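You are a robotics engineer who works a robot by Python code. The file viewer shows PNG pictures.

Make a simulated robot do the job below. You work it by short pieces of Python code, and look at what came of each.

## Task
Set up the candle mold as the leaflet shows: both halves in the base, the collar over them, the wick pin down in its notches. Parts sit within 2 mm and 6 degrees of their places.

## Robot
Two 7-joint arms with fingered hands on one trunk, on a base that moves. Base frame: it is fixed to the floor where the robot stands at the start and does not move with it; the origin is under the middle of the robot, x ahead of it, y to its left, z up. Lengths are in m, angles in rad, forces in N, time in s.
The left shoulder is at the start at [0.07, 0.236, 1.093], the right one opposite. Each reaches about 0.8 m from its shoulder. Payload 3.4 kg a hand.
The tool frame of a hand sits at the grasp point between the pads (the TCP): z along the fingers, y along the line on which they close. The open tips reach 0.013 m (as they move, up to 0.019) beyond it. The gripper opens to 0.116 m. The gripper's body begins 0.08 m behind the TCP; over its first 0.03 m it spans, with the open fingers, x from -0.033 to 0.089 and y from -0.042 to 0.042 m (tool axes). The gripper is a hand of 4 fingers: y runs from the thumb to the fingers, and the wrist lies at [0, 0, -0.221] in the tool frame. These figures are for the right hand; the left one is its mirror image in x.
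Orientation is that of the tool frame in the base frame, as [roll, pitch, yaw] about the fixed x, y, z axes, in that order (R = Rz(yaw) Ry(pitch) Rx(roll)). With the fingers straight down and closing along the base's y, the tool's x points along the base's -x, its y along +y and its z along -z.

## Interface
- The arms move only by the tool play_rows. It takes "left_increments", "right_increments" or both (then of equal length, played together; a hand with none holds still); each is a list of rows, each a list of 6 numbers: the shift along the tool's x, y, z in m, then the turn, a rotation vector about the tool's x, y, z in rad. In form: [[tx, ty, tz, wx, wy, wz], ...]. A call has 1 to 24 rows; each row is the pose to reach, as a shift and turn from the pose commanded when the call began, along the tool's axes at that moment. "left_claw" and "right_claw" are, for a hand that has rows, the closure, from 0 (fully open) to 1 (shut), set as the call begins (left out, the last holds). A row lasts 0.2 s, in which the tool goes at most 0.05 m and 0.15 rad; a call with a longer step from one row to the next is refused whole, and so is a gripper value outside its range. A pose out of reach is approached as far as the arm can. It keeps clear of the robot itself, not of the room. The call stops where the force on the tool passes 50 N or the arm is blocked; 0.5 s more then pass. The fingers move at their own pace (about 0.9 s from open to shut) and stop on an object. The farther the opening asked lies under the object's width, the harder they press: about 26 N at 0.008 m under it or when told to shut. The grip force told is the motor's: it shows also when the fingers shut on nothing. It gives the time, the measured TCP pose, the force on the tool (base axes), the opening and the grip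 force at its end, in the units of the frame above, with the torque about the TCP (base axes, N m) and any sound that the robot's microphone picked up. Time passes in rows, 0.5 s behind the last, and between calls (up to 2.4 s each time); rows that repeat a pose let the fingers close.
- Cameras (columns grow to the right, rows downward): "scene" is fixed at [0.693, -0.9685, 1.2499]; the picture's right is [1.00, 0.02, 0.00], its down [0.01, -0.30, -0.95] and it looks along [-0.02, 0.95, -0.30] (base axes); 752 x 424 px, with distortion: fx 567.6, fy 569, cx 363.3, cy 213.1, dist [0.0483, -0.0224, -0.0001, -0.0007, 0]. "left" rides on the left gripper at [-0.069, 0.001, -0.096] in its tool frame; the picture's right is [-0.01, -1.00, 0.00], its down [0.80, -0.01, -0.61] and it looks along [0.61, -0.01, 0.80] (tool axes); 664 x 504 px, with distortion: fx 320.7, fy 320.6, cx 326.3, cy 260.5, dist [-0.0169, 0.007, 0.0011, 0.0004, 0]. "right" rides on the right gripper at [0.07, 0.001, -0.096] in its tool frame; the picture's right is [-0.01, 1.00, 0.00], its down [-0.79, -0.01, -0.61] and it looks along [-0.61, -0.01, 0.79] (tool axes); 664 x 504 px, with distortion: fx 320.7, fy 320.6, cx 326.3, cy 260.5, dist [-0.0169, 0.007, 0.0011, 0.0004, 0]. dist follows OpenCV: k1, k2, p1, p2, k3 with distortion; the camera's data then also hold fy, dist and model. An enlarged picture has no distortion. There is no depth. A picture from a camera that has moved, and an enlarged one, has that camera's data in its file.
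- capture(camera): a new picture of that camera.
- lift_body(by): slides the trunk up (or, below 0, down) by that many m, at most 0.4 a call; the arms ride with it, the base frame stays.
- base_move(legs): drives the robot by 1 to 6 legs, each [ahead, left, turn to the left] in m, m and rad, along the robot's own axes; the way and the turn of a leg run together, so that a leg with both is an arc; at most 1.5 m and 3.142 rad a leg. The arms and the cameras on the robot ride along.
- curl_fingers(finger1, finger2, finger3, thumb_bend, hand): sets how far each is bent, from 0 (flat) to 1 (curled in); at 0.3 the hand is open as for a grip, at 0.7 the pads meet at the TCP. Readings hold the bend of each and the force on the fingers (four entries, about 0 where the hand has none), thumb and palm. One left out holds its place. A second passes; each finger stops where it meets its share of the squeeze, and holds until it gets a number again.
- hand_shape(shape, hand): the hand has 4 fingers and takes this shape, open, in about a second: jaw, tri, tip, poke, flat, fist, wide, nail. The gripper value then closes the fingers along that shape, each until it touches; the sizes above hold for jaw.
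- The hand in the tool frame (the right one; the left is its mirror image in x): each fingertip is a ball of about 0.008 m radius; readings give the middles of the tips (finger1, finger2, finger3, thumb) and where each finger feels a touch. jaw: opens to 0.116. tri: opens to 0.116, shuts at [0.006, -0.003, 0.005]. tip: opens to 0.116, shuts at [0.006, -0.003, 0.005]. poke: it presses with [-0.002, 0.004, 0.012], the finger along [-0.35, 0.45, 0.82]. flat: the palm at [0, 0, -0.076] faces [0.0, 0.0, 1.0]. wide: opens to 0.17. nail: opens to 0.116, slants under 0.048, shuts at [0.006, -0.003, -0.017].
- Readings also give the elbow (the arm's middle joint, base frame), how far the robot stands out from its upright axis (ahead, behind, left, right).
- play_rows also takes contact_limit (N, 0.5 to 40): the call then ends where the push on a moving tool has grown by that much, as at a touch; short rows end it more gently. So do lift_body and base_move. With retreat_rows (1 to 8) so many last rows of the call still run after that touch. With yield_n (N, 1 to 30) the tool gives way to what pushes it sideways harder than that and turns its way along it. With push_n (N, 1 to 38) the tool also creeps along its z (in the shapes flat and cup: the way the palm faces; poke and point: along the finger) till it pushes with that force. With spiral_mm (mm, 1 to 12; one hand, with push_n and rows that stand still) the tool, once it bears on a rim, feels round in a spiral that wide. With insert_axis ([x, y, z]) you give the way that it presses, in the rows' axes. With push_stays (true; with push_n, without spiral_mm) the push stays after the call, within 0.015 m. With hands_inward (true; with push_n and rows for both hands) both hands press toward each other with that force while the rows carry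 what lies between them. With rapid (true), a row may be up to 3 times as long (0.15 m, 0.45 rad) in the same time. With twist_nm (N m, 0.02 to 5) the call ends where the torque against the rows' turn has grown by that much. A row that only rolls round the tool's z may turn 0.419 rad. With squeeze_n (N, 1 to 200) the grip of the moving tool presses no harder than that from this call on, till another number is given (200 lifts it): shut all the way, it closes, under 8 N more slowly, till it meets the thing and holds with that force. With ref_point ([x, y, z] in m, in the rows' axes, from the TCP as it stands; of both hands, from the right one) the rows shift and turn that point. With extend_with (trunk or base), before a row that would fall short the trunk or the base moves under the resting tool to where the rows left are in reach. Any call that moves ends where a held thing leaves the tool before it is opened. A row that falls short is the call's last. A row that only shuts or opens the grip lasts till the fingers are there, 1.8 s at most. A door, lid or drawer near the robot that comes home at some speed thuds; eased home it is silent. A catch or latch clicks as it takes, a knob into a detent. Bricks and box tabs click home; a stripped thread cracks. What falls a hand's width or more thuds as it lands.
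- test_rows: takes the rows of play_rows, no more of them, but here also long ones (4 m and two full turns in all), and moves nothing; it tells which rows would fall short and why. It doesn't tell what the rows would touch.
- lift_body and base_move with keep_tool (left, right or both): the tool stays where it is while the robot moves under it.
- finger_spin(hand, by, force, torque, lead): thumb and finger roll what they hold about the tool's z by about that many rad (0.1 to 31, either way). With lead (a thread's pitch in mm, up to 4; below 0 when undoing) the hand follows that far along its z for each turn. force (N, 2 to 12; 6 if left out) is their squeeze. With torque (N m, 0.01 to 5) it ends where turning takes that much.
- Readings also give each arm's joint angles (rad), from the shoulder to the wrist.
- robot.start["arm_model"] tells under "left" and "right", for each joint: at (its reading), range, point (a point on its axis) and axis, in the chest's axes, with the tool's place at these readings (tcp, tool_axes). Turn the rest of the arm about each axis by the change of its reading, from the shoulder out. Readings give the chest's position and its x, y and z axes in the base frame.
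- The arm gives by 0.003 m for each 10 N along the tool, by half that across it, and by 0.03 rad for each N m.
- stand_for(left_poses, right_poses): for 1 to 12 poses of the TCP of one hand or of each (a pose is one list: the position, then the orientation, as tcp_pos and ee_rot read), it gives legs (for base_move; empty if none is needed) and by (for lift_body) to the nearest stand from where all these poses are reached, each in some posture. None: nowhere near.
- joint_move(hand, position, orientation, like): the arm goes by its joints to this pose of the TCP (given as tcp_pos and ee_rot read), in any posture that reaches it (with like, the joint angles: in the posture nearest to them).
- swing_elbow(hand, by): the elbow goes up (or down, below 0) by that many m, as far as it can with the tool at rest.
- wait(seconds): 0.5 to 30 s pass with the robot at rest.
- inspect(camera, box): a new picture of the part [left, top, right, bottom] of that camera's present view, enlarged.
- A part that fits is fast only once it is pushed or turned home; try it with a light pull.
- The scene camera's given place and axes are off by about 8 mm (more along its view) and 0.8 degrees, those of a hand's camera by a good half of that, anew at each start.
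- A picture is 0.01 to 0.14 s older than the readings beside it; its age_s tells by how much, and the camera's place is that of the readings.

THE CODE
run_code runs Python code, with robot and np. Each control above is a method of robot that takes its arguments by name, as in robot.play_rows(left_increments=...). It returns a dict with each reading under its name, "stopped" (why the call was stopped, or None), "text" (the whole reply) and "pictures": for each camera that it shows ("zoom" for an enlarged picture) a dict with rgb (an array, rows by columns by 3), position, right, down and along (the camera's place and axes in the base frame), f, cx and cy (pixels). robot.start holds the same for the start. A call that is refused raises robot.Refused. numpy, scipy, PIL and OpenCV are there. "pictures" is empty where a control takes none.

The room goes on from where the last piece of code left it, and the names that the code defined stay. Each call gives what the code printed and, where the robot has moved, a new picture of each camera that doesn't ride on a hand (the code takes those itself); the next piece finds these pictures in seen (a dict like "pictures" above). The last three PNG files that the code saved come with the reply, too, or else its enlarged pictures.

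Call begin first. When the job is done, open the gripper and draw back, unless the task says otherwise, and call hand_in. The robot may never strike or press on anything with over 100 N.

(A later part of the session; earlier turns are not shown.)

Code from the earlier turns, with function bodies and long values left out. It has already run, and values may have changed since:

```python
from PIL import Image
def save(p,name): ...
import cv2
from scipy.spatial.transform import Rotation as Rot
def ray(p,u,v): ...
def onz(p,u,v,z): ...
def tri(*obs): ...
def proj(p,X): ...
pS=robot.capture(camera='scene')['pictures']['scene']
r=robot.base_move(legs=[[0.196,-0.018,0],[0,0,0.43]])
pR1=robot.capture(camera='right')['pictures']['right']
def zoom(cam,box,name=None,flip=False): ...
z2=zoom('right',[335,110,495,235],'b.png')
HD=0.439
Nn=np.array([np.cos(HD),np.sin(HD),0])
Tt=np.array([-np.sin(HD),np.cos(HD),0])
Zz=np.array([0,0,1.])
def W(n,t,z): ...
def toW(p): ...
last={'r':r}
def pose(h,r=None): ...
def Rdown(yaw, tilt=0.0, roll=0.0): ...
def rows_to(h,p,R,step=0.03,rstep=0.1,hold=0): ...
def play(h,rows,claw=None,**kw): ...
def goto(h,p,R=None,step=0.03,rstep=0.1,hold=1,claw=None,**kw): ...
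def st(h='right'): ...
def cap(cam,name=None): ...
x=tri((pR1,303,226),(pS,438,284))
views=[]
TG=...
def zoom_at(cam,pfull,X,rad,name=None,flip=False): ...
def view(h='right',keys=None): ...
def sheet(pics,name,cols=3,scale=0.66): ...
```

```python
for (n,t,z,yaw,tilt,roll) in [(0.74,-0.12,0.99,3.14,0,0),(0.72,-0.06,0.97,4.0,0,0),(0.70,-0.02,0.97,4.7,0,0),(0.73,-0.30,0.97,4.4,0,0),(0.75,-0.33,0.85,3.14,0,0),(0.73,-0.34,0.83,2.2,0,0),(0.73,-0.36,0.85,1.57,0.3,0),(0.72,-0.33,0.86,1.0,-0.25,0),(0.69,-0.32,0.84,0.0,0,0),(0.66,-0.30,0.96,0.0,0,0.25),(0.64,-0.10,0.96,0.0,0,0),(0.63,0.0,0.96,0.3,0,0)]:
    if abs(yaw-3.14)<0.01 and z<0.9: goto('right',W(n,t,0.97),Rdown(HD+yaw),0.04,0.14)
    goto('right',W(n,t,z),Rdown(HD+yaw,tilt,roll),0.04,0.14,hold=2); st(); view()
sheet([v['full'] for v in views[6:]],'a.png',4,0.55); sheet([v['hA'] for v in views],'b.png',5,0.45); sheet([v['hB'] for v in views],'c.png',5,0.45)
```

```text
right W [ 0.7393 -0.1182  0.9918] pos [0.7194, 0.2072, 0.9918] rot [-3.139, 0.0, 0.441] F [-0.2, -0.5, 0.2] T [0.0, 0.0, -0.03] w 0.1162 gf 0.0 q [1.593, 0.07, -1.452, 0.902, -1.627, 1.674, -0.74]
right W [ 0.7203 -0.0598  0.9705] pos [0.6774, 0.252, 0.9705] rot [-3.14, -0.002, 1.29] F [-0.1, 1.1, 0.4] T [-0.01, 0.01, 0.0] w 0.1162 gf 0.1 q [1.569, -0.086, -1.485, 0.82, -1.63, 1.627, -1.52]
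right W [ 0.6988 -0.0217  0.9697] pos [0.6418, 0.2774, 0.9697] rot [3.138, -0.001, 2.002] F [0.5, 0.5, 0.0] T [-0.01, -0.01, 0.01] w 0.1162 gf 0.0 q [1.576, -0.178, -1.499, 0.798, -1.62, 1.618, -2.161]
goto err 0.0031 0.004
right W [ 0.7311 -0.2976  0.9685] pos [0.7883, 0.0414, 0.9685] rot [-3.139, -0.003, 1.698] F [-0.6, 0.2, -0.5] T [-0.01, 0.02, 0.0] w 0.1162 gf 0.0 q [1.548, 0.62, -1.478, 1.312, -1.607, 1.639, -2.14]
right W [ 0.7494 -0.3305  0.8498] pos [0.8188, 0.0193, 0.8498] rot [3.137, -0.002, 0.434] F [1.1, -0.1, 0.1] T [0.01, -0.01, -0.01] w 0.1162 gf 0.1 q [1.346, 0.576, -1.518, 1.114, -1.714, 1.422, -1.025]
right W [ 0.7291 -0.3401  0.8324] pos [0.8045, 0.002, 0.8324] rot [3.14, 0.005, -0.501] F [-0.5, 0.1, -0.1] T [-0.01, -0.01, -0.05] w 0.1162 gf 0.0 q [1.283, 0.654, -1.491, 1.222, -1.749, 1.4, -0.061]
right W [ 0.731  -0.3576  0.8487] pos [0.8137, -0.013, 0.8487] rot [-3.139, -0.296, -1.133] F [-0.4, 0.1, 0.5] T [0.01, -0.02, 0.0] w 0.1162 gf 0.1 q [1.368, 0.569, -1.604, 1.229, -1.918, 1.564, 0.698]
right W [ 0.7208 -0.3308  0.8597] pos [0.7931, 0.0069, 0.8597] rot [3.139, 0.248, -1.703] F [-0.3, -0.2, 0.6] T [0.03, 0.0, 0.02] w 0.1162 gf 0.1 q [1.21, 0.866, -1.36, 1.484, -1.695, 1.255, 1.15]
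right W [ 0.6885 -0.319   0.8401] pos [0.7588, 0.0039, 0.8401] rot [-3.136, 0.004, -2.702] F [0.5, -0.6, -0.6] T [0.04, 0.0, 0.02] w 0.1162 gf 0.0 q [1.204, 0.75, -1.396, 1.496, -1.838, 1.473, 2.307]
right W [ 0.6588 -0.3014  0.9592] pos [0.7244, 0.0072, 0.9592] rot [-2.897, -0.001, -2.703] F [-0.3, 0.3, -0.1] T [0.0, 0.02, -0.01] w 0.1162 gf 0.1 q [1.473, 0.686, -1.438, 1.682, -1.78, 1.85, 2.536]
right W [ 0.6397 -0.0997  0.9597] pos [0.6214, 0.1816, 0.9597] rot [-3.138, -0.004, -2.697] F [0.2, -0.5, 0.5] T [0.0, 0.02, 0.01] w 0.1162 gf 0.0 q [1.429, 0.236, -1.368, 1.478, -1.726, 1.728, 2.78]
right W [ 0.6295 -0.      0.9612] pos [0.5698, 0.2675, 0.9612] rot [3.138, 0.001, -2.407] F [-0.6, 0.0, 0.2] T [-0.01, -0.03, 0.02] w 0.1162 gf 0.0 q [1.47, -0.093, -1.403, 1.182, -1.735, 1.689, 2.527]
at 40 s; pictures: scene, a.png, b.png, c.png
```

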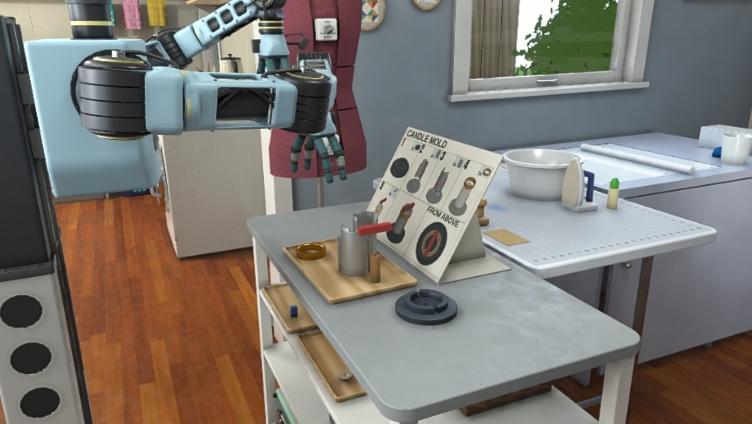

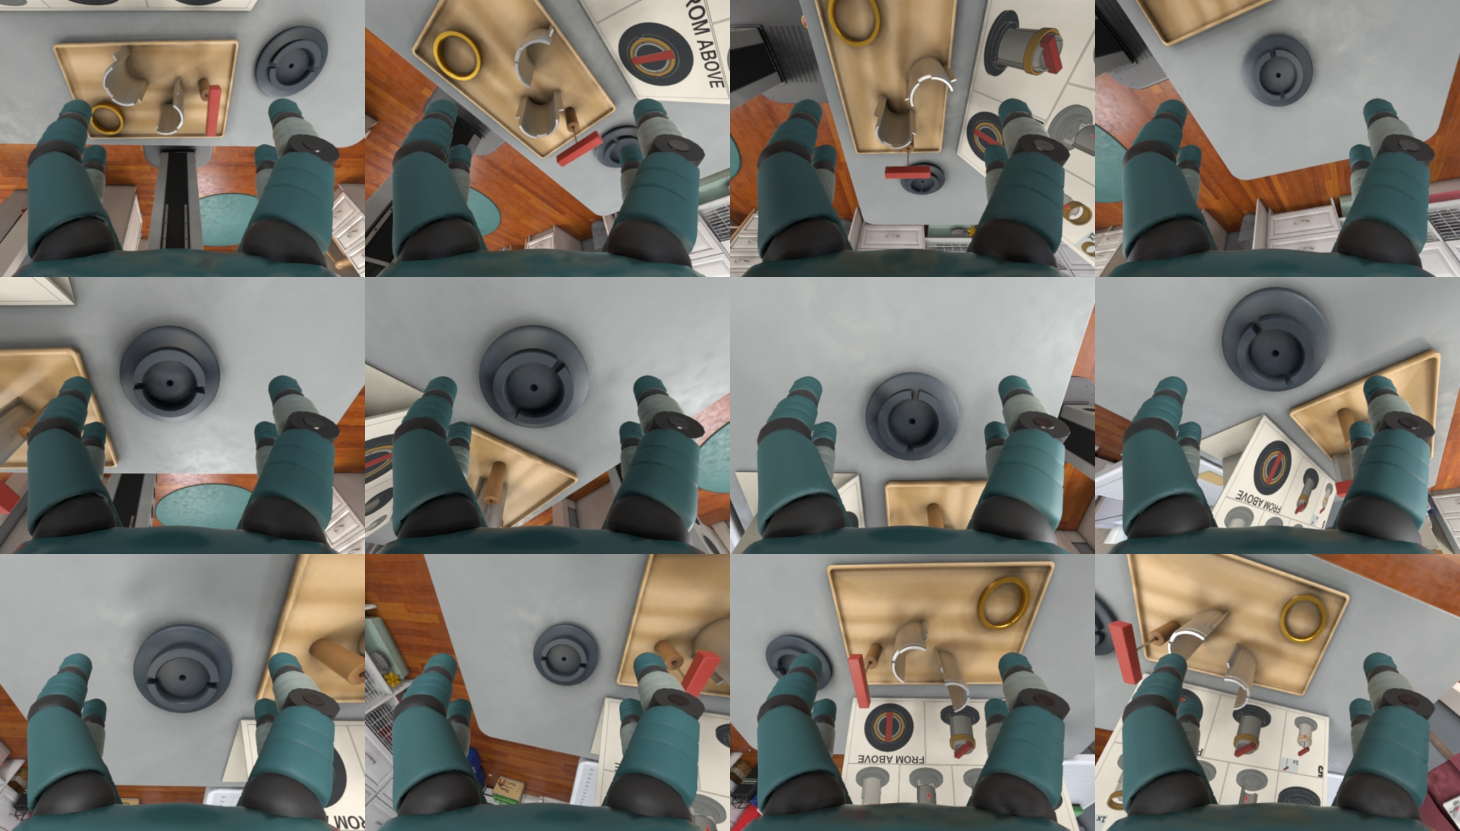

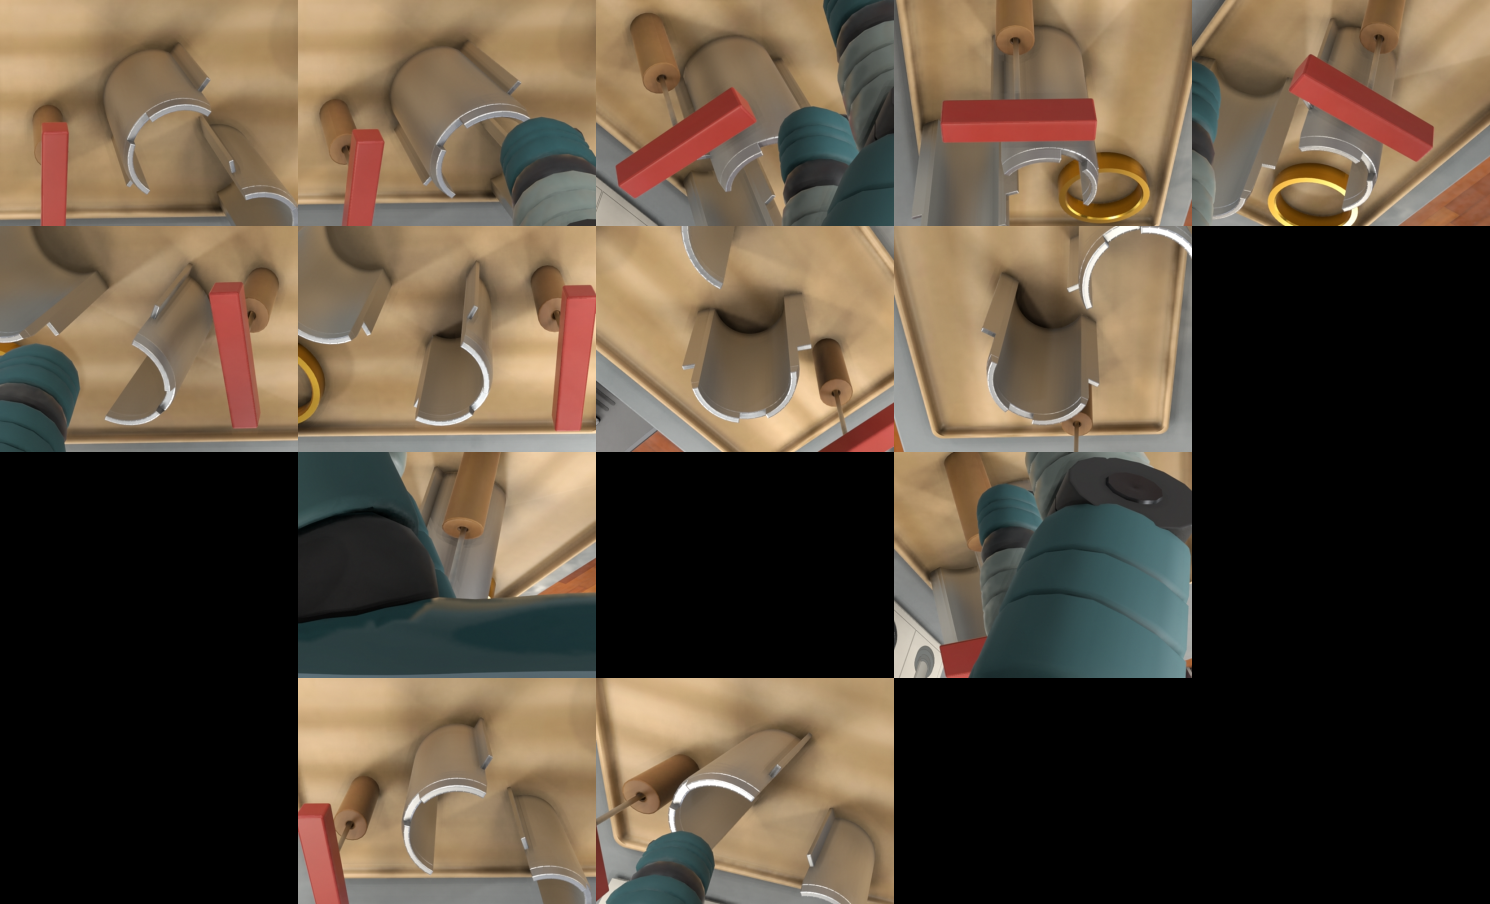

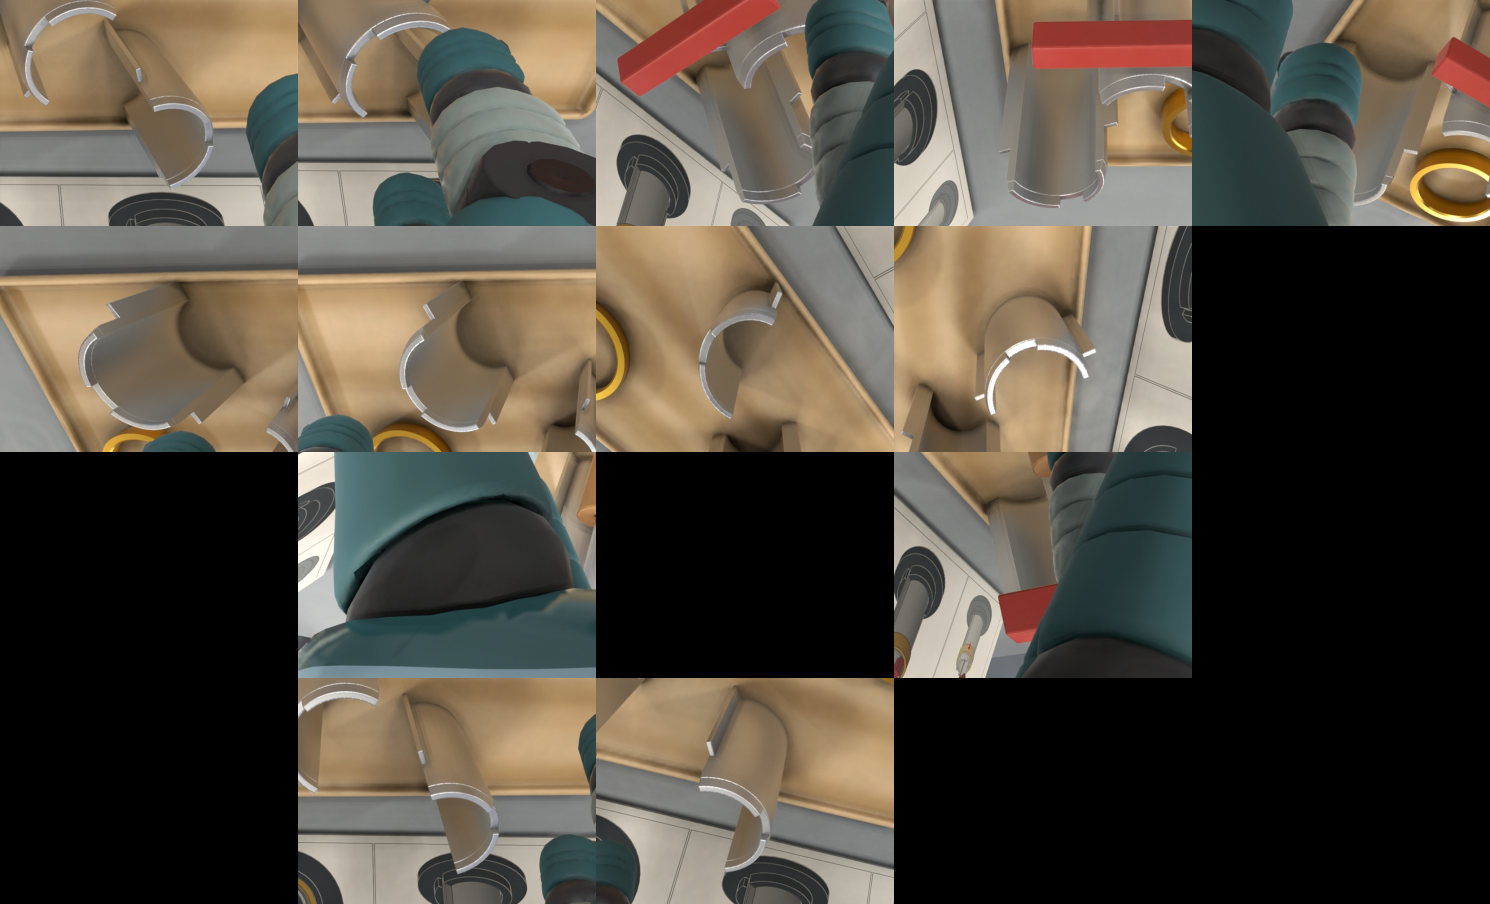

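```python
import pickle
from scipy.optimize import least_squares
from scipy import ndimage as ndi
pickle.dump(views,open('views.pkl','wb'))
def gray(p): return cv2.cvtColor(np.asarray(p['rgb']).astype('uint8'),cv2.COLOR_RGB2GRAY).astype(np.float32)
holes={};crops=[]
for i,v in enumerate(views):
    p=v['base']
    if p is None: continue
    g=cv2.GaussianBlur(gray(p),(0,0),1.5); uv=proj(p,TG['base'][0])[0]
    dog=cv2.GaussianBlur(g,(0,0),9)-cv2.GaussianBlur(g,(0,0),22)
    yy,xx=np.mgrid[:g.shape[0],:g.shape[1]]; dog[np.hypot(xx-uv[0],yy-uv[1])>55]=1e3
    y,x=np.unravel_index(np.argmin(dog),dog.shape); c=np.array([x,y],float)
    for it in range(2):
        pts=[]
        for a in np.linspace(0,2*np.pi,48,endpoint=False):
            rr=np.arange(9,28,0.25); s=ndi.map_coordinates(g,[c[1]+rr*np.sin(a),c[0]+rr*np.cos(a)],order=1); k=np.argmax(np.gradient(s)); pts.append(c+rr[k]*np.array([np.cos(a),np.sin(a)]))
        e=cv2.fitEllipse(np.array(pts,np.float32)); c=np.array(e[0])
    holes[i]=c
    im=np.asarray(p['rgb']).astype('uint8').copy(); im=np.clip(im*1.8,0,255).astype('uint8'); cv2.ellipse(im,e,(255,0,0),1)
    x,y=c.astype(int); cr=im[max(0,y-50):y+50,max(0,x-66):x+66]; crops.append(cr); print(i,c,e[1])
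sheet(crops,'a.png',6,0.3)
# SIFT tracks
sift=cv2.SIFT_create(contrastThreshold=0.02)
feats=[]
for v in views:
    g=cv2.resize(gray(v['full']),None,fx=2,fy=2,interpolation=cv2.INTER_CUBIC).clip(0,255).astype('uint8')
    k,d=sift.detectAndCompute(g,None); feats.append((np.array([(np.array(q.pt)-0.25+0.5)/2-0.5 for q in k]),d))
bf=cv2.BFMatcher();pairs=[]
for i in range(len(views)):
    for j in range(i+1,len(views)):
        for a,b in bf.knnMatch(feats[i][1],feats[j][1],k=2):
            if a.distance<0.65*b.distance:
                u1,u2=feats[i][0][a.queryIdx],feats[j][0][a.trainIdx]
                if np.linalg.norm(u1-u2)<3: continue
                X,res=tri((views[i]['full'],*u1),(views[j]['full'],*u2)); w=toW(X)
                if max(res)<0.006 and 0.81<w[0]<0.96 and -0.23<w[1]<0.15 and abs(w[2]-(0.744+(w[0]-0.809)*1.86))<0.04: pairs.append((i,j,u1,u2))
print(len(pairs)); from collections import Counter; print(Counter([(p[0],p[1]) for p in pairs]))
```

```text
0 [333.0717 253.1032] (31.110231399536133, 38.06825637817383)
1 [330.368  252.0943] (31.11415672302246, 38.08871078491211)
2 [338.4872 243.8032] (34.65425109863281, 39.068416595458984)
3 [350.4121 245.0172] (35.897430419921875, 38.76909637451172)
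4 [360.8129 251.7557] (36.604820251464844, 40.22502517700195)
5 [352.5538 280.8896] (33.980323791503906, 40.89799118041992)
6 [351.8667 277.989 ] (30.38780403137207, 45.37278747558594)
7 [354.76   259.5728] (31.969785690307617, 55.87836837768555)
8 [324.5482 271.6318] (23.528133392333984, 35.49860382080078)
9 [327.7659 288.134 ] (35.99075698852539, 37.21525192260742)
10 [351.6425 270.9679] (32.9952507019043, 36.30457305908203)
11 [355.0199 253.212 ] (32.166534423828125, 36.83394241333008)
12 [347.01   244.5501] (34.546424865722656, 37.1862678527832)
13 [341.9315 254.9581] (33.051971435546875, 37.00307846069336)
14 [317.3285 249.2649] (30.97810173034668, 36.94877243041992)
15 [325.6113 248.9851] (33.46736526489258, 36.735721588134766)
16 [316.1017 262.2211] (42.764869689941406, 52.05888366699219)
928
Counter({(2, 16): 76, (1, 16): 74, (1, 2): 73, (0, 1): 64, (0, 2): 62, (0, 16): 58, (2, 4): 44, (2, 13): 40, (7, 16): 34, (7, 13): 28, (16, 17): 26, (2, 3): 24, (8, 16): 22, (2, 7): 21, (13, 16): 21, (7, 8): 16, (8, 17): 16, (1, 4): 15, (1, 7): 15, (3, 13): 14, (1, 13): 11, (3, 4): 11, (4, 13): 11, (2, 8): 9, (0, 8): 8, (1, 8): 8, (2, 17): 8, (4, 7): 8, (4, 16): 8, (0, 7): 7, (7, 14): 7, (8, 15): 7, (0, 17): 6, (0, 3): 4, (0, 13): 4, (1, 17): 4, (4, 14): 4, (13, 17): 4, (1, 15): 3, (3, 11): 3, (3, 17): 3, (7, 17): 3, (15, 16): 3, (0, 15): 2, (1, 3): 2, (1, 14): 2, (2, 5): 2, (2, 14): 2, (2, 15): 2, (3, 12): 2, (3, 16): 2, (7, 12): 2, (8, 12): 2, (11, 13): 2, (13, 15): 2, (14, 16): 2, (0, 5): 1, (2, 6): 1, (2, 12): 1, (3, 15): 1, (4, 15): 1, (4, 17): 1, (5, 6): 1, (5, 12): 1, (5, 15): 1, (5, 16): 1, (6, 8): 1, (6, 13): 1, (8, 13): 1, (11, 16): 1, (12, 13): 1})
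at 40 s; pictures: a.png
```

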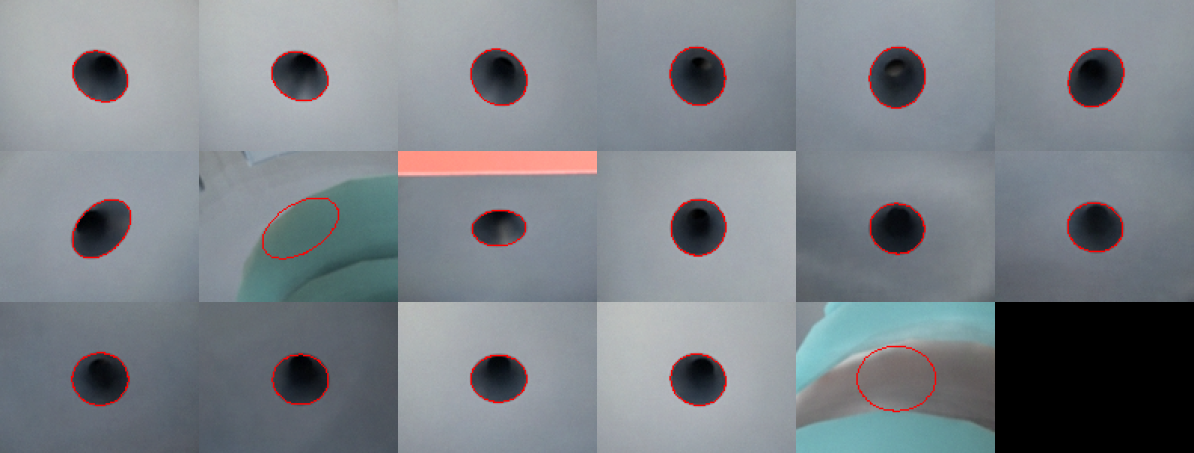

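```python
holes.pop(7,None);holes.pop(16,None)
def corr(p,c):
    Rc=np.stack([p['right'],p['down'],p['along']],1).astype(float)
    U,_,Vt=np.linalg.svd(Rc);Rc=U@Vt
    q=dict(p); q['position']=np.array(p['position'])+Rc@c[:3]
    R2=Rc@Rot.from_rotvec(c[3:6]).as_matrix(); q['right'],q['down'],q['along']=R2[:,0],R2[:,1],R2[:,2]
    return q
def camray(p,u,v):
    q=dict(p);q.update(position=np.zeros(3),right=np.array([1.,0,0]),down=np.array([0,1.,0]),along=np.array([0,0,1.]));return ray(q,u,v)[1]
PI=np.array([p[0] for p in pairs]);PJ=np.array([p[1] for p in pairs])
D1=np.array([camray(views[p[0]]['full'],*p[2]) for p in pairs]);D2=np.array([camray(views[p[1]]['full'],*p[3]) for p in pairs])
def resid(x,verbose=False):
    c=x[:6];X=x[6:9];out=[]
    for i,uv in holes.items():
        o,d=ray(corr(views[i]['base'],c),*uv); e=np.cross(d,X-o); out+=list(e/0.0004)
        if verbose: print(i,np.round(((X-o)-d*(d@(X-o)))*1000,2))
    cs=[corr(v['full'],c) for v in views]
    O=np.array([q['position'] for q in cs]);Rm=np.array([np.stack([q['right'],q['down'],q['along']],1) for q in cs])
    d1=np.einsum('nij,nj->ni',Rm[PI],D1);d2=np.einsum('nij,nj->ni',Rm[PJ],D2)
    nn=np.cross(d1,d2);nn/=np.linalg.norm(nn,axis=1)[:,None]
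    e=np.sum(nn*(O[PI]-O[PJ]),1)
    if verbose: print('sift med',np.median(np.abs(e)))
    out+=list(e/0.002)
    out+=list(c[:3]/0.005)+list(c[3:]/0.008)
    return np.array(out)
s=least_squares(resid,np.r_[np.zeros(6),TG['base'][0]],loss='soft_l1',x_scale=0.001)
print(s.x,toW(s.x[6:9]));resid(s.x,True)
print('sd',np.sqrt(np.diag(np.linalg.inv(s.jac.T@s.jac))))
CR=s.x[:6].copy();HOLE=s.x[6:9].copy()
```

```text
[ 0.001   0.0023 -0.0034  0.0035 -0.0069 -0.0062  0.7952  0.022   0.7567] [ 0.7292 -0.3181  0.7567]
0 [-0.81 -0.44 -0.38]
1 [-0.3  -0.6  -0.16]
2 [-0.51 -0.04 -0.16]
3 [-0.99  0.22  0.08]
4 [-1.28  0.85  0.27]
5 [ 0.6  -0.14 -0.01]
6 [ 0.32 -0.1   0.08]
8 [1.26 0.33 0.39]
9 [ 1.22  1.65 -0.41]
10 [-0.22  0.12  0.09]
11 [-0.53  0.38  0.34]
12 [ 0.2  -0.88 -0.33]
13 [ 0.53 -1.15 -0.63]
14 [-0.39  1.    0.04]
15 [ 0.81 -0.2   0.38]
sift med 0.0005227327719794137
sd [0.0004 0.001  0.0013 0.0009 0.0012 0.001  0.0002 0.0002 0.0017]
at 40 s; pictures: none, as the robot has not moved
```

```python
def big(p,name,s=2,gain=1.0,polys=None,grid=True):
    im=np.asarray(p['rgb']).astype(np.float32)
    im=cv2.resize(np.clip(im*gain,0,255).astype('uint8'),None,fx=s,fy=s,interpolation=cv2.INTER_CUBIC)
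    if polys:
        for k,P in enumerate(polys):
            uv=((proj(p,P)+0.5)*s-0.5)
            if np.abs(uv).max()<1e4: cv2.polylines(im,[np.round(uv*16).astype(np.int32)],False,(0,255,0),1,cv2.LINE_AA,4)
    if grid:
        for x in range(0,im.shape[1]//s,50): cv2.line(im,(x*s,0),(x*s,8),(255,0,0),1); cv2.putText(im,str(x),(x*s+2,20),0,0.4,(255,0,0),1)
        for y in range(50,im.shape[0]//s,50): cv2.line(im,(0,y*s),(8,y*s),(255,0,0),1); cv2.putText(im,str(y),(10,y*s+4),0,0.4,(255,0,0),1)
    if name: Image.fromarray(im).save(name)
    return im
save(views[7]['hA'],'a.png');save(views[8]['hB'],'b.png');save(views[6]['hB'],'c.png')
```

```text
at 40 s; pictures: a.png, b.png, c.png
```

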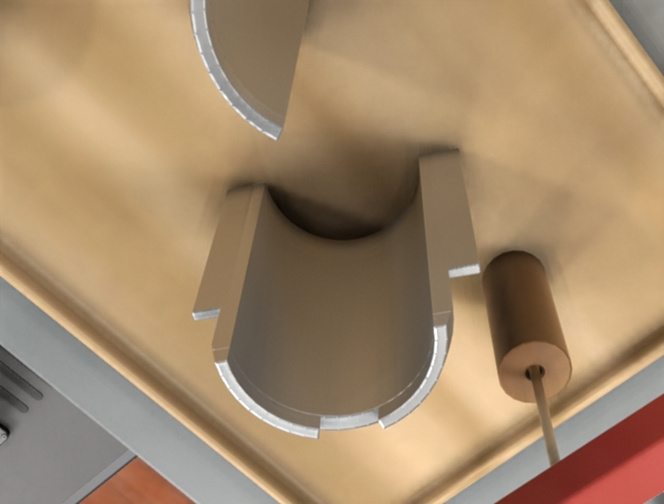

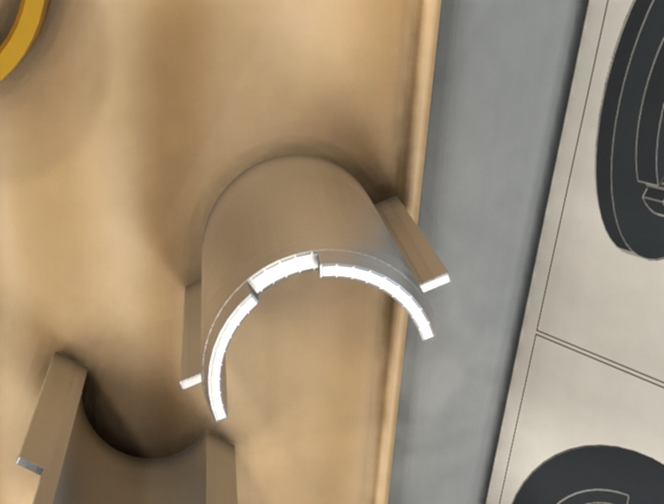

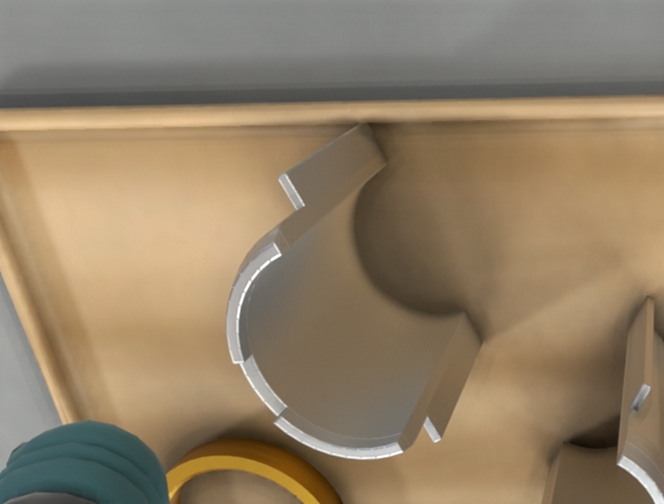

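```python
save(views[16]['hA'],'a.png');big(views[11]['base'],'b.png',1,1.8,grid=False);save(views[17]['ring'],'c.png')
```

```text
at 40 s; pictures: a.png, b.png, c.png
```

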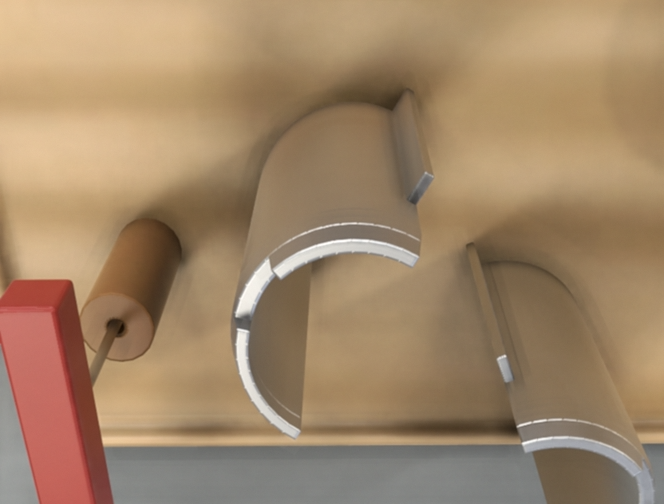

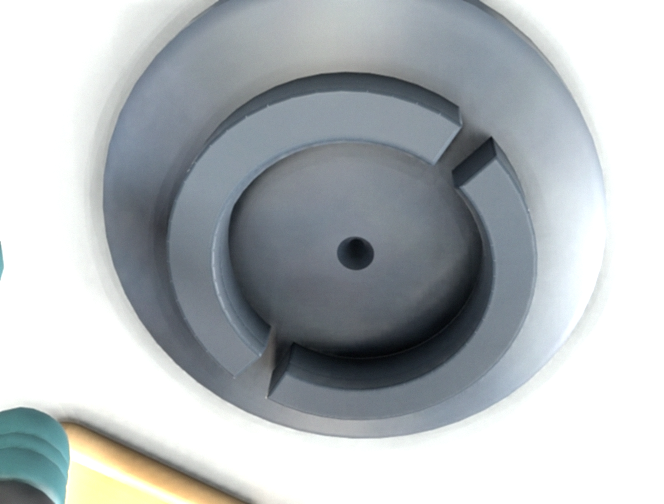

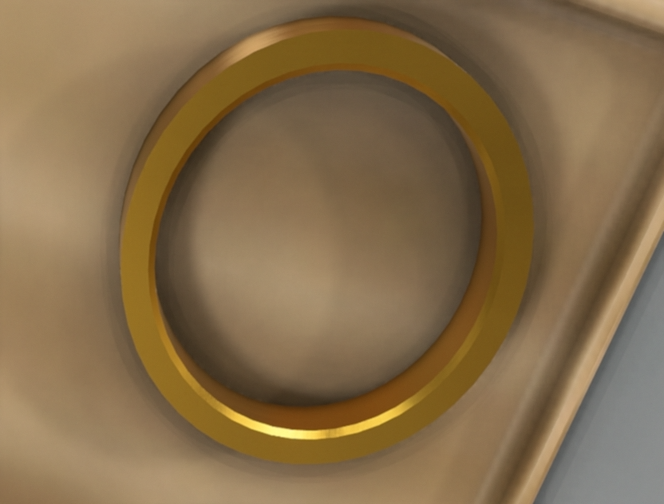

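```python
def C(p): return corr(p,CR)
# half params: ri, rt(top outer), rf(flange outer), ft, fh, H, nw, nd
def hp(name,d):
    ri,rt,rf,ft,fh,H,nw,nd=d; s=1 if name[-1]=='+' else -1; k=name[:-1]
    return np.array({'ti':[0,s*ri,H],'to':[0,s*rt,H],'fs':[0,s*rf,fh],'fb':[ft,s*rf,fh],'bs':[0,s*rf,0],'bb':[ft,s*rf,0],'bi':[0,s*ri,0],
      'ni':[np.sqrt(ri**2-nw**2/4),s*nw/2,H],'no':[np.sqrt(rt**2-nw**2/4),s*nw/2,H],'nb':[np.sqrt(ri**2-nw**2/4),s*nw/2,H-nd]}[k])
def Rz(a): return Rot.from_euler('z',a).as_matrix()
obsA={(7,'hA'):{'ti+':(434,326),'to+':(446,325),'ti-':(227,360),'to-':(216,362),'fs+':(478,266),'fb+':(479,272),'fs-':(193,314),'fb-':(194,320),'bs+':(459,150),'bi+':(419,156),'bs-':(228,190),'bi-':(265,185),'ni-':(320,430),'no-':(319,437),'ni+':(380,422),'no+':(384,428),'nb-':(321,417),'nb+':(378,409)},
(16,'hA'):{'ti-':(415,266),'to-':(419,257),'ti+':(300,431),'to+':(296,437),'fs-':(434,177),'fb-':(426,172),'bs-':(414,94),'bb-':(407,90),'ni-':(279,279),'no-':(272,270),'ni+':(249,332),'no+':(237,330)},
(8,'hB'):{'fs-':(20,458),'bs-':(55,353),'bi-':(86,371),'bi+':(207,433)},
(6,'hB'):{'bs+':(651,297),'fs+':(645,385),'ti+':(618,463)}}
obsB={(8,'hB'):{'ti-':(426,339),'to-':(435,335),'ti+':(227,417),'to+':(217,420),'fs-':(450,281),'fb-':(447,274),'fs+':(183,389),'fb+':(180,383),'bb-':(398,198),'ni-':(321,276),'no-':(321,265),'ni+':(258,302),'no+':(251,294)},
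(6,'hB'):{'ti-':(280,254),'to-':(274,244),'ti+':(398,443),'to+':(403,452),'fs-':(285,175),'fb-':(279,179),'fs+':(441,438),'fb+':(435,442),'bs-':(366,123),'bi-':(387,162),'bi+':(464,313),'bs+':(483,343),'ni-':(243,361),'no-':(233,362),'ni+':(280,417),'no+':(275,424)},
(16,'hA'):{'ti+':(526,452),'to+':(523,443),'fs+':(498,358),'fb+':(507,356),'bs+':(468,244)}}
def hres(x):
    d=x[:8];z0=x[8];out=[]
    for o,(cx,cy,a) in ((obsA,x[9:12]),(obsB,x[12:15])):
        for (vi,key),pts in o.items():
            p=C(views[vi][key]);j=15+2*[6,7,8,16].index(vi)
            for nm,uv in pts.items():
                X=np.array([cx+x[j],cy+x[j+1],z0])+Rz(a)@hp(nm,d); out+=list(proj(p,X)[0]-uv)
    return np.r_[out,x[15:]/0.0003]
x0=np.r_[0.021,0.024,0.031,0.002,0.07,0.095,0.013,0.006,0.748,W(0.68,-0.09,0)[:2],HD-2.3,W(0.73,-0.03,0)[:2],HD+1.9,np.zeros(8)]
s=least_squares(hres,x0,x_scale=0.001,loss='soft_l1');print(s.x,np.round(s.fun,1))
HDIM=s.x[:8].copy();Z0=s.x[8];HA=s.x[9:12].copy();HB=s.x[12:15].copy()
print(toW([*HA[:2],0]),np.degrees(HA[2]-HD),toW([*HB[:2],0]),np.degrees(HB[2]-HD))
```

```text
[ 0.0252  0.0276  0.0376  0.0022  0.0803  0.1082  0.0161  0.0055  0.7491  0.6529  0.2002 -1.6683  0.6759  0.2705  2.4005 -0.0001 -0.0003  0.0011
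  0.0002 -0.0003 -0.0002 -0.      0.0003] [ 0.5  0.5 -1.3 -0.1 -1.1  0.4  0.2  0.   0.2 -1.9  0.3  0.1 -0.3 -1.6  1.1 -0.2 -0.4 -0.2  0.8  0.9 -0.1  2.   0.   0.2 -2.5  0.2  0.6  1.2  0.5
 -1.4 -1.7  0.7 -2.5  0.7  2.5 -0.8 -3.  -0.4 -1.  -0.2  0.  -0.3 -0.7  0.7  0.2  0.4  0.4  0.5  0.6 -0.4  1.4 -0.4  1.8 -3.  -1.1  0.5 -1.6 -0.
  0.9 -3.1  0.3  0.1  1.9  0.8  1.9 -0.9  0.5  0.2 -2.4 -0.3 -1.  -1.2  0.2  0.1 -2.7  0.6 -1.8  0.7 -0.4  0.2  0.8  0.7  0.2  0.6  1.  -0.6  0.9
  0.9  0.6 -0.1 -0.9 -0.7  0.7 -1.7 -3.  -1.1 -2.3  0.2  0.7 -1.8  0.4 -0.2  0.2 -0.3 -1.  -0.1 -1.1 -1.1  1.2 -0.2 -0.4 -0.3  0.2  1.3 -0.5  0.1
  0.6 -0.2  1.   1.4  2.  -1.2  0.3  1.6 -1.2 -0.   0.5  2.8  0.9  1.3 -2.2 -2.1  0.3 -0.5  0.7  1.1  0.2  0.9 -0.7  0.1 -0.4  2.4 -0.2 -0.9  3.8
  0.6 -0.9 -0.6 -0.1  0.9]
[ 0.676  -0.0963  0.    ] -120.74215970078357 [ 0.7268 -0.0424  0.    ] 112.38333556883866
at 40 s; pictures: none, as the robot has not moved
```

```python
def circ(c,r,z,a0=0,a1=2*np.pi,n=90):
    a=np.linspace(a0,a1,n); return np.stack([c[0]+r*np.cos(a),c[1]+r*np.sin(a),np.full(n,z)],1)
def ortho(p,c,z,half=0.05,px=500,gain=1.0):
    # image: up=+n, left=+t
    s=np.linspace(half,-half,px); A,B=np.meshgrid(s,s,indexing='ij')
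    P=np.array([c[0],c[1],z])+A.reshape(-1,1)*Nn+B.reshape(-1,1)*Tt
    uv=proj(p,P).reshape(px,px,2).astype(np.float32)
    im=cv2.remap(np.asarray(p['rgb']).astype('uint8'),uv[...,0],uv[...,1],cv2.INTER_CUBIC)
    return np.clip(im.astype(np.float32)*gain,0,255).astype('uint8')
def recenter(p,X,uv):
    q=dict(p);o,d=ray(p,*uv);q['position']=o+((X-o)-d*(d@(X-o)));return q
bp={i:recenter(C(views[i]['base']),HOLE,holes[i]) for i in holes}
# height of socket top by photo consistency of gradients
ids=[0,1,2,3,4,5,9,10,11,12,13,14,15]
for z in np.arange(0.764,0.776,0.001):
    G=[ndi.gaussian_gradient_magnitude(cv2.cvtColor(ortho(bp[i],HOLE,z,0.046,460),cv2.COLOR_RGB2GRAY).astype(float),1.2).clip(0,3) for i in ids]
    m=np.mean(G,0); print(round(z,3),round((m**2).mean(),4),end=' | ')
```

```text
0.764 0.909 | 0.765 0.9261 | 0.766 0.9502 | 0.767 0.991 | 0.768 1.0471 | 0.769 1.051 | 0.77 0.9788 | 0.771 0.9105 | 0.772 0.8653 | 0.773 0.8349 | 0.774 0.8136 | 0.775 0.7963 | 0.776 0.7812 |
at 40 s; pictures: none, as the robot has not moved
```

```python
ZT=0.7686
ims=[ortho(bp[i],HOLE,ZT,0.05,1000,1.8) for i in ids]
G=np.mean([ndi.gaussian_gradient_magnitude(cv2.cvtColor(im,cv2.COLOR_RGB2GRAY).astype(float),1.5).clip(0,3) for im in ims],0)
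Image.fromarray((G/G.max()*255).astype('uint8')).save('a.png')
Image.fromarray(np.hstack([cv2.resize(ims[ids.index(i)],(700,700),interpolation=cv2.INTER_AREA) for i in (3,12)])).save('b.png')
yy,xx=np.mgrid[:1000,:1000];rr=np.hypot(xx-499.5,yy-499.5)*0.1001
prof=[(round(q,2),round(G[(rr>q-.1)&(rr<q+.1)].mean(),2)) for q in np.arange(28,44,0.25)];print(prof)
```

```text
[(np.float64(28.0), np.float64(1.21)), (np.float64(28.25), np.float64(1.26)), (np.float64(28.5), np.float64(1.27)), (np.float64(28.75), np.float64(1.29)), (np.float64(29.0), np.float64(1.3)), (np.float64(29.25), np.float64(1.29)), (np.float64(29.5), np.float64(1.29)), (np.float64(29.75), np.float64(1.34)), (np.float64(30.0), np.float64(1.38)), (np.float64(30.25), np.float64(1.41)), (np.float64(30.5), np.float64(1.42)), (np.float64(30.75), np.float64(1.48)), (np.float64(31.0), np.float64(1.59)), (np.float64(31.25), np.float64(1.64)), (np.float64(31.5), np.float64(1.98)), (np.float64(31.75), np.float64(2.43)), (np.float64(32.0), np.float64(2.6)), (np.float64(32.25), np.float64(2.66)), (np.float64(32.5), np.float64(2.53)), (np.float64(32.75), np.float64(1.7)), (np.float64(33.0), np.float64(0.75)), (np.float64(33.25), np.float64(0.52)), (np.float64(33.5), np.float64(0.49)), (np.float64(33.75), np.float64(0.47)), (np.float64(34.0), np.float64(0.46)), (np.float64(34.25), np.float64(0.46)), (np.float64(34.5), np.float64(0.46)), (np.float64(34.75), np.float64(0.46)), (np.float64(35.0), np.float64(0.46)), (np.float64(35.25), np.float64(0.46)), (np.float64(35.5), np.float64(0.46)), (np.float64(35.75), np.float64(0.46)), (np.float64(36.0), np.float64(0.46)), (np.float64(36.25), np.float64(0.46)), (np.float64(36.5), np.float64(0.46)), (np.float64(36.75), np.float64(0.46)), (np.float64(37.0), np.float64(0.45)), (np.float64(37.25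), np.float64(0.46)), (np.float64(37.5), np.float64(0.46)), (np.float64(37.75), np.float64(0.46)), (np.float64(38.0), np.float64(0.45)), (np.float64(38.25), np.float64(0.46)), (np.float64(38.5), np.float64(0.46)), (np.float64(38.75), np.float64(0.46)), (np.float64(39.0), np.float64(0.46)), (np.float64(39.25), np.float64(0.46)), (np.float64(39.5), np.float64(0.46)), (np.float64(39.75), np.float64(0.46)), (np.float64(40.0), np.float64(0.47)), (np.float64(40.25), np.float64(0.5)), (np.float64(40.5), np.float64(0.67)), (np.float64(40.75), np.float64(1.38)), (np.float64(41.0), np.float64(2.38)), (np.float64(41.25), np.float64(2.49)), (np.float64(41.5), np.float64(2.4)), (np.float64(41.75), np.float64(2.05)), (np.float64(42.0), np.float64(1.76)), (np.float64(42.25), np.float64(1.19)), (np.float64(42.5), np.float64(0.91)), (np.float64(42.75), np.float64(0.89)), (np.float64(43.0), np.float64(0.86)), (np.float64(43.25), np.float64(0.85)), (np.float64(43.5), np.float64(0.85)), (np.float64(43.75), np.float64(0.83))]
at 40 s; pictures: a.png, b.png
```

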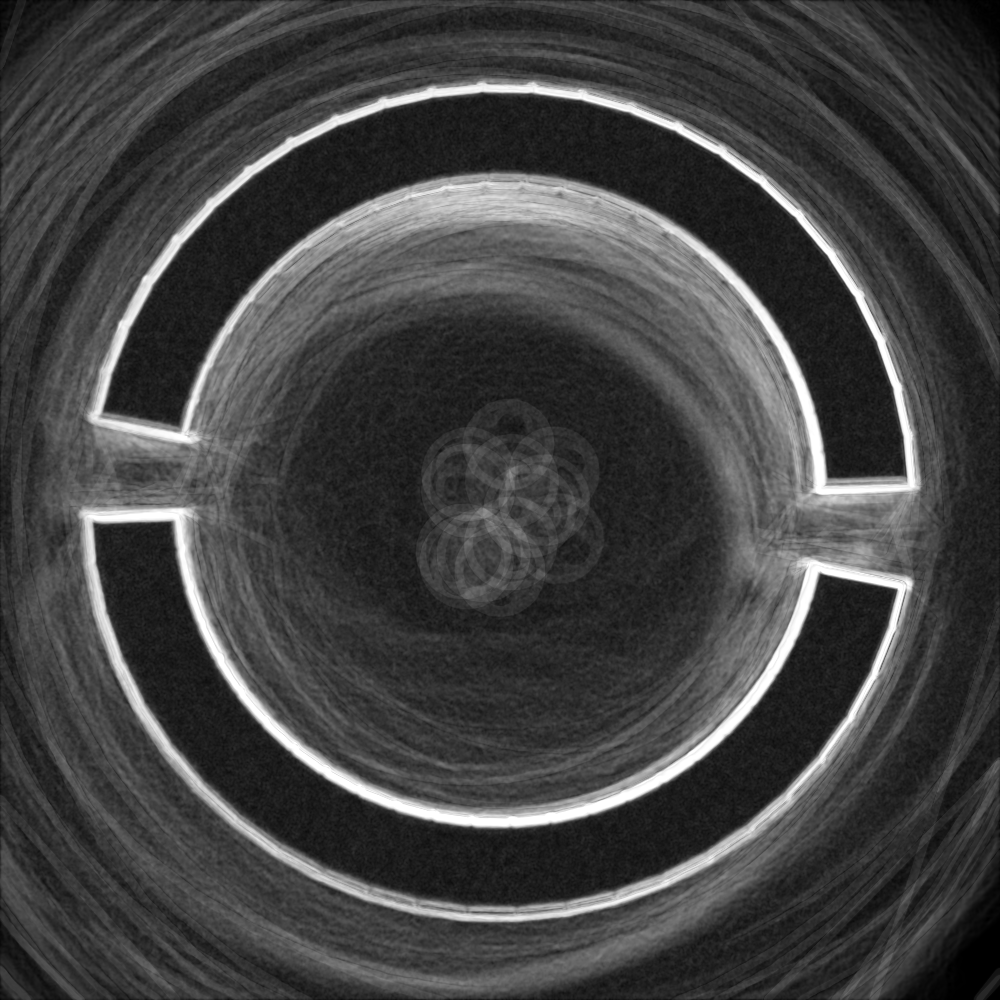

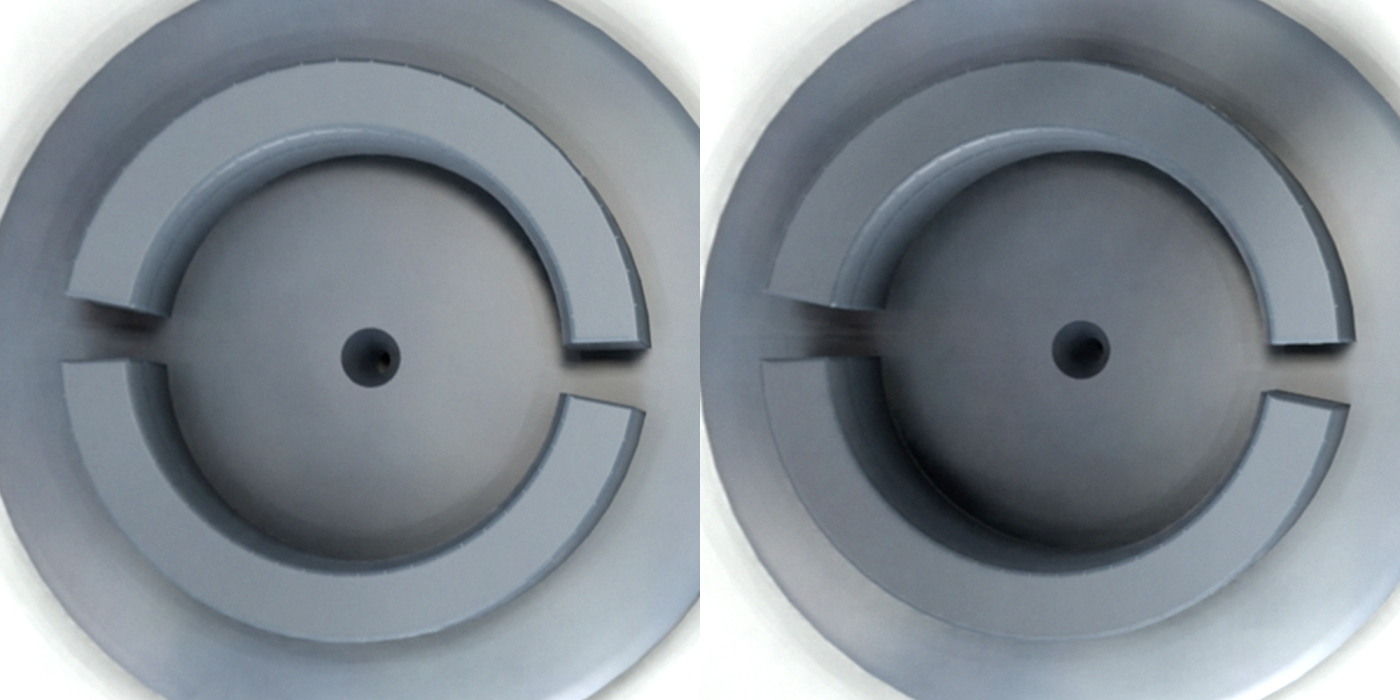

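```python
SEAM=HD+np.radians(85.2)
RO=0.0292
def half_polys(T,R,ro=None):
    ro=ro or RO
    ri,rt,rf,ft,fh,H,nw,nd=HDIM; P=[]
    a=np.arcsin(nw/2/ri)
    for s in (1,-1):
        P.append(np.vstack([circ((0,0),ri,H,s*a,s*np.pi/2,20),circ((0,0),rt,H,s*np.pi/2,s*a,20),circ((0,0),ri,H,s*a,s*a,1)]))
        P.append(np.array([[0,s*ri,H],[0,s*ri,0],[0,s*rf,0],[0,s*rf,fh],[0,s*ro,fh],[0,s*ro,H-nd],[0,s*rt,H]]))
        P.append(np.array([[0,s*rf,0],[ft,s*rf,0],[ft,s*rf,fh],[ft,s*ro,fh]]))
    P.append(circ((0,0),ro,0,-np.pi/2,np.pi/2,40));P.append(circ((0,0),ri,0,-np.pi/2,np.pi/2,40));P.append(circ((0,0),ro,H-nd,-np.pi/2,np.pi/2,40))
    return [q@R.T+T for q in P]
PA=half_polys(np.r_[HA[:2],Z0],Rz(HA[2]));PB=half_polys(np.r_[HB[:2],Z0],Rz(HB[2]))
big(C(views[8]['hB']),'a.png',2,polys=PA+PB)
sheet([views[i]['pin'] for i in (1,3,6,16)],'b.png',2,1.0)
sheet([views[i]['ring'] for i in (7,16)],'c.png',2,1.0)
```

```text
at 40 s; pictures: a.png, b.png, c.png
```

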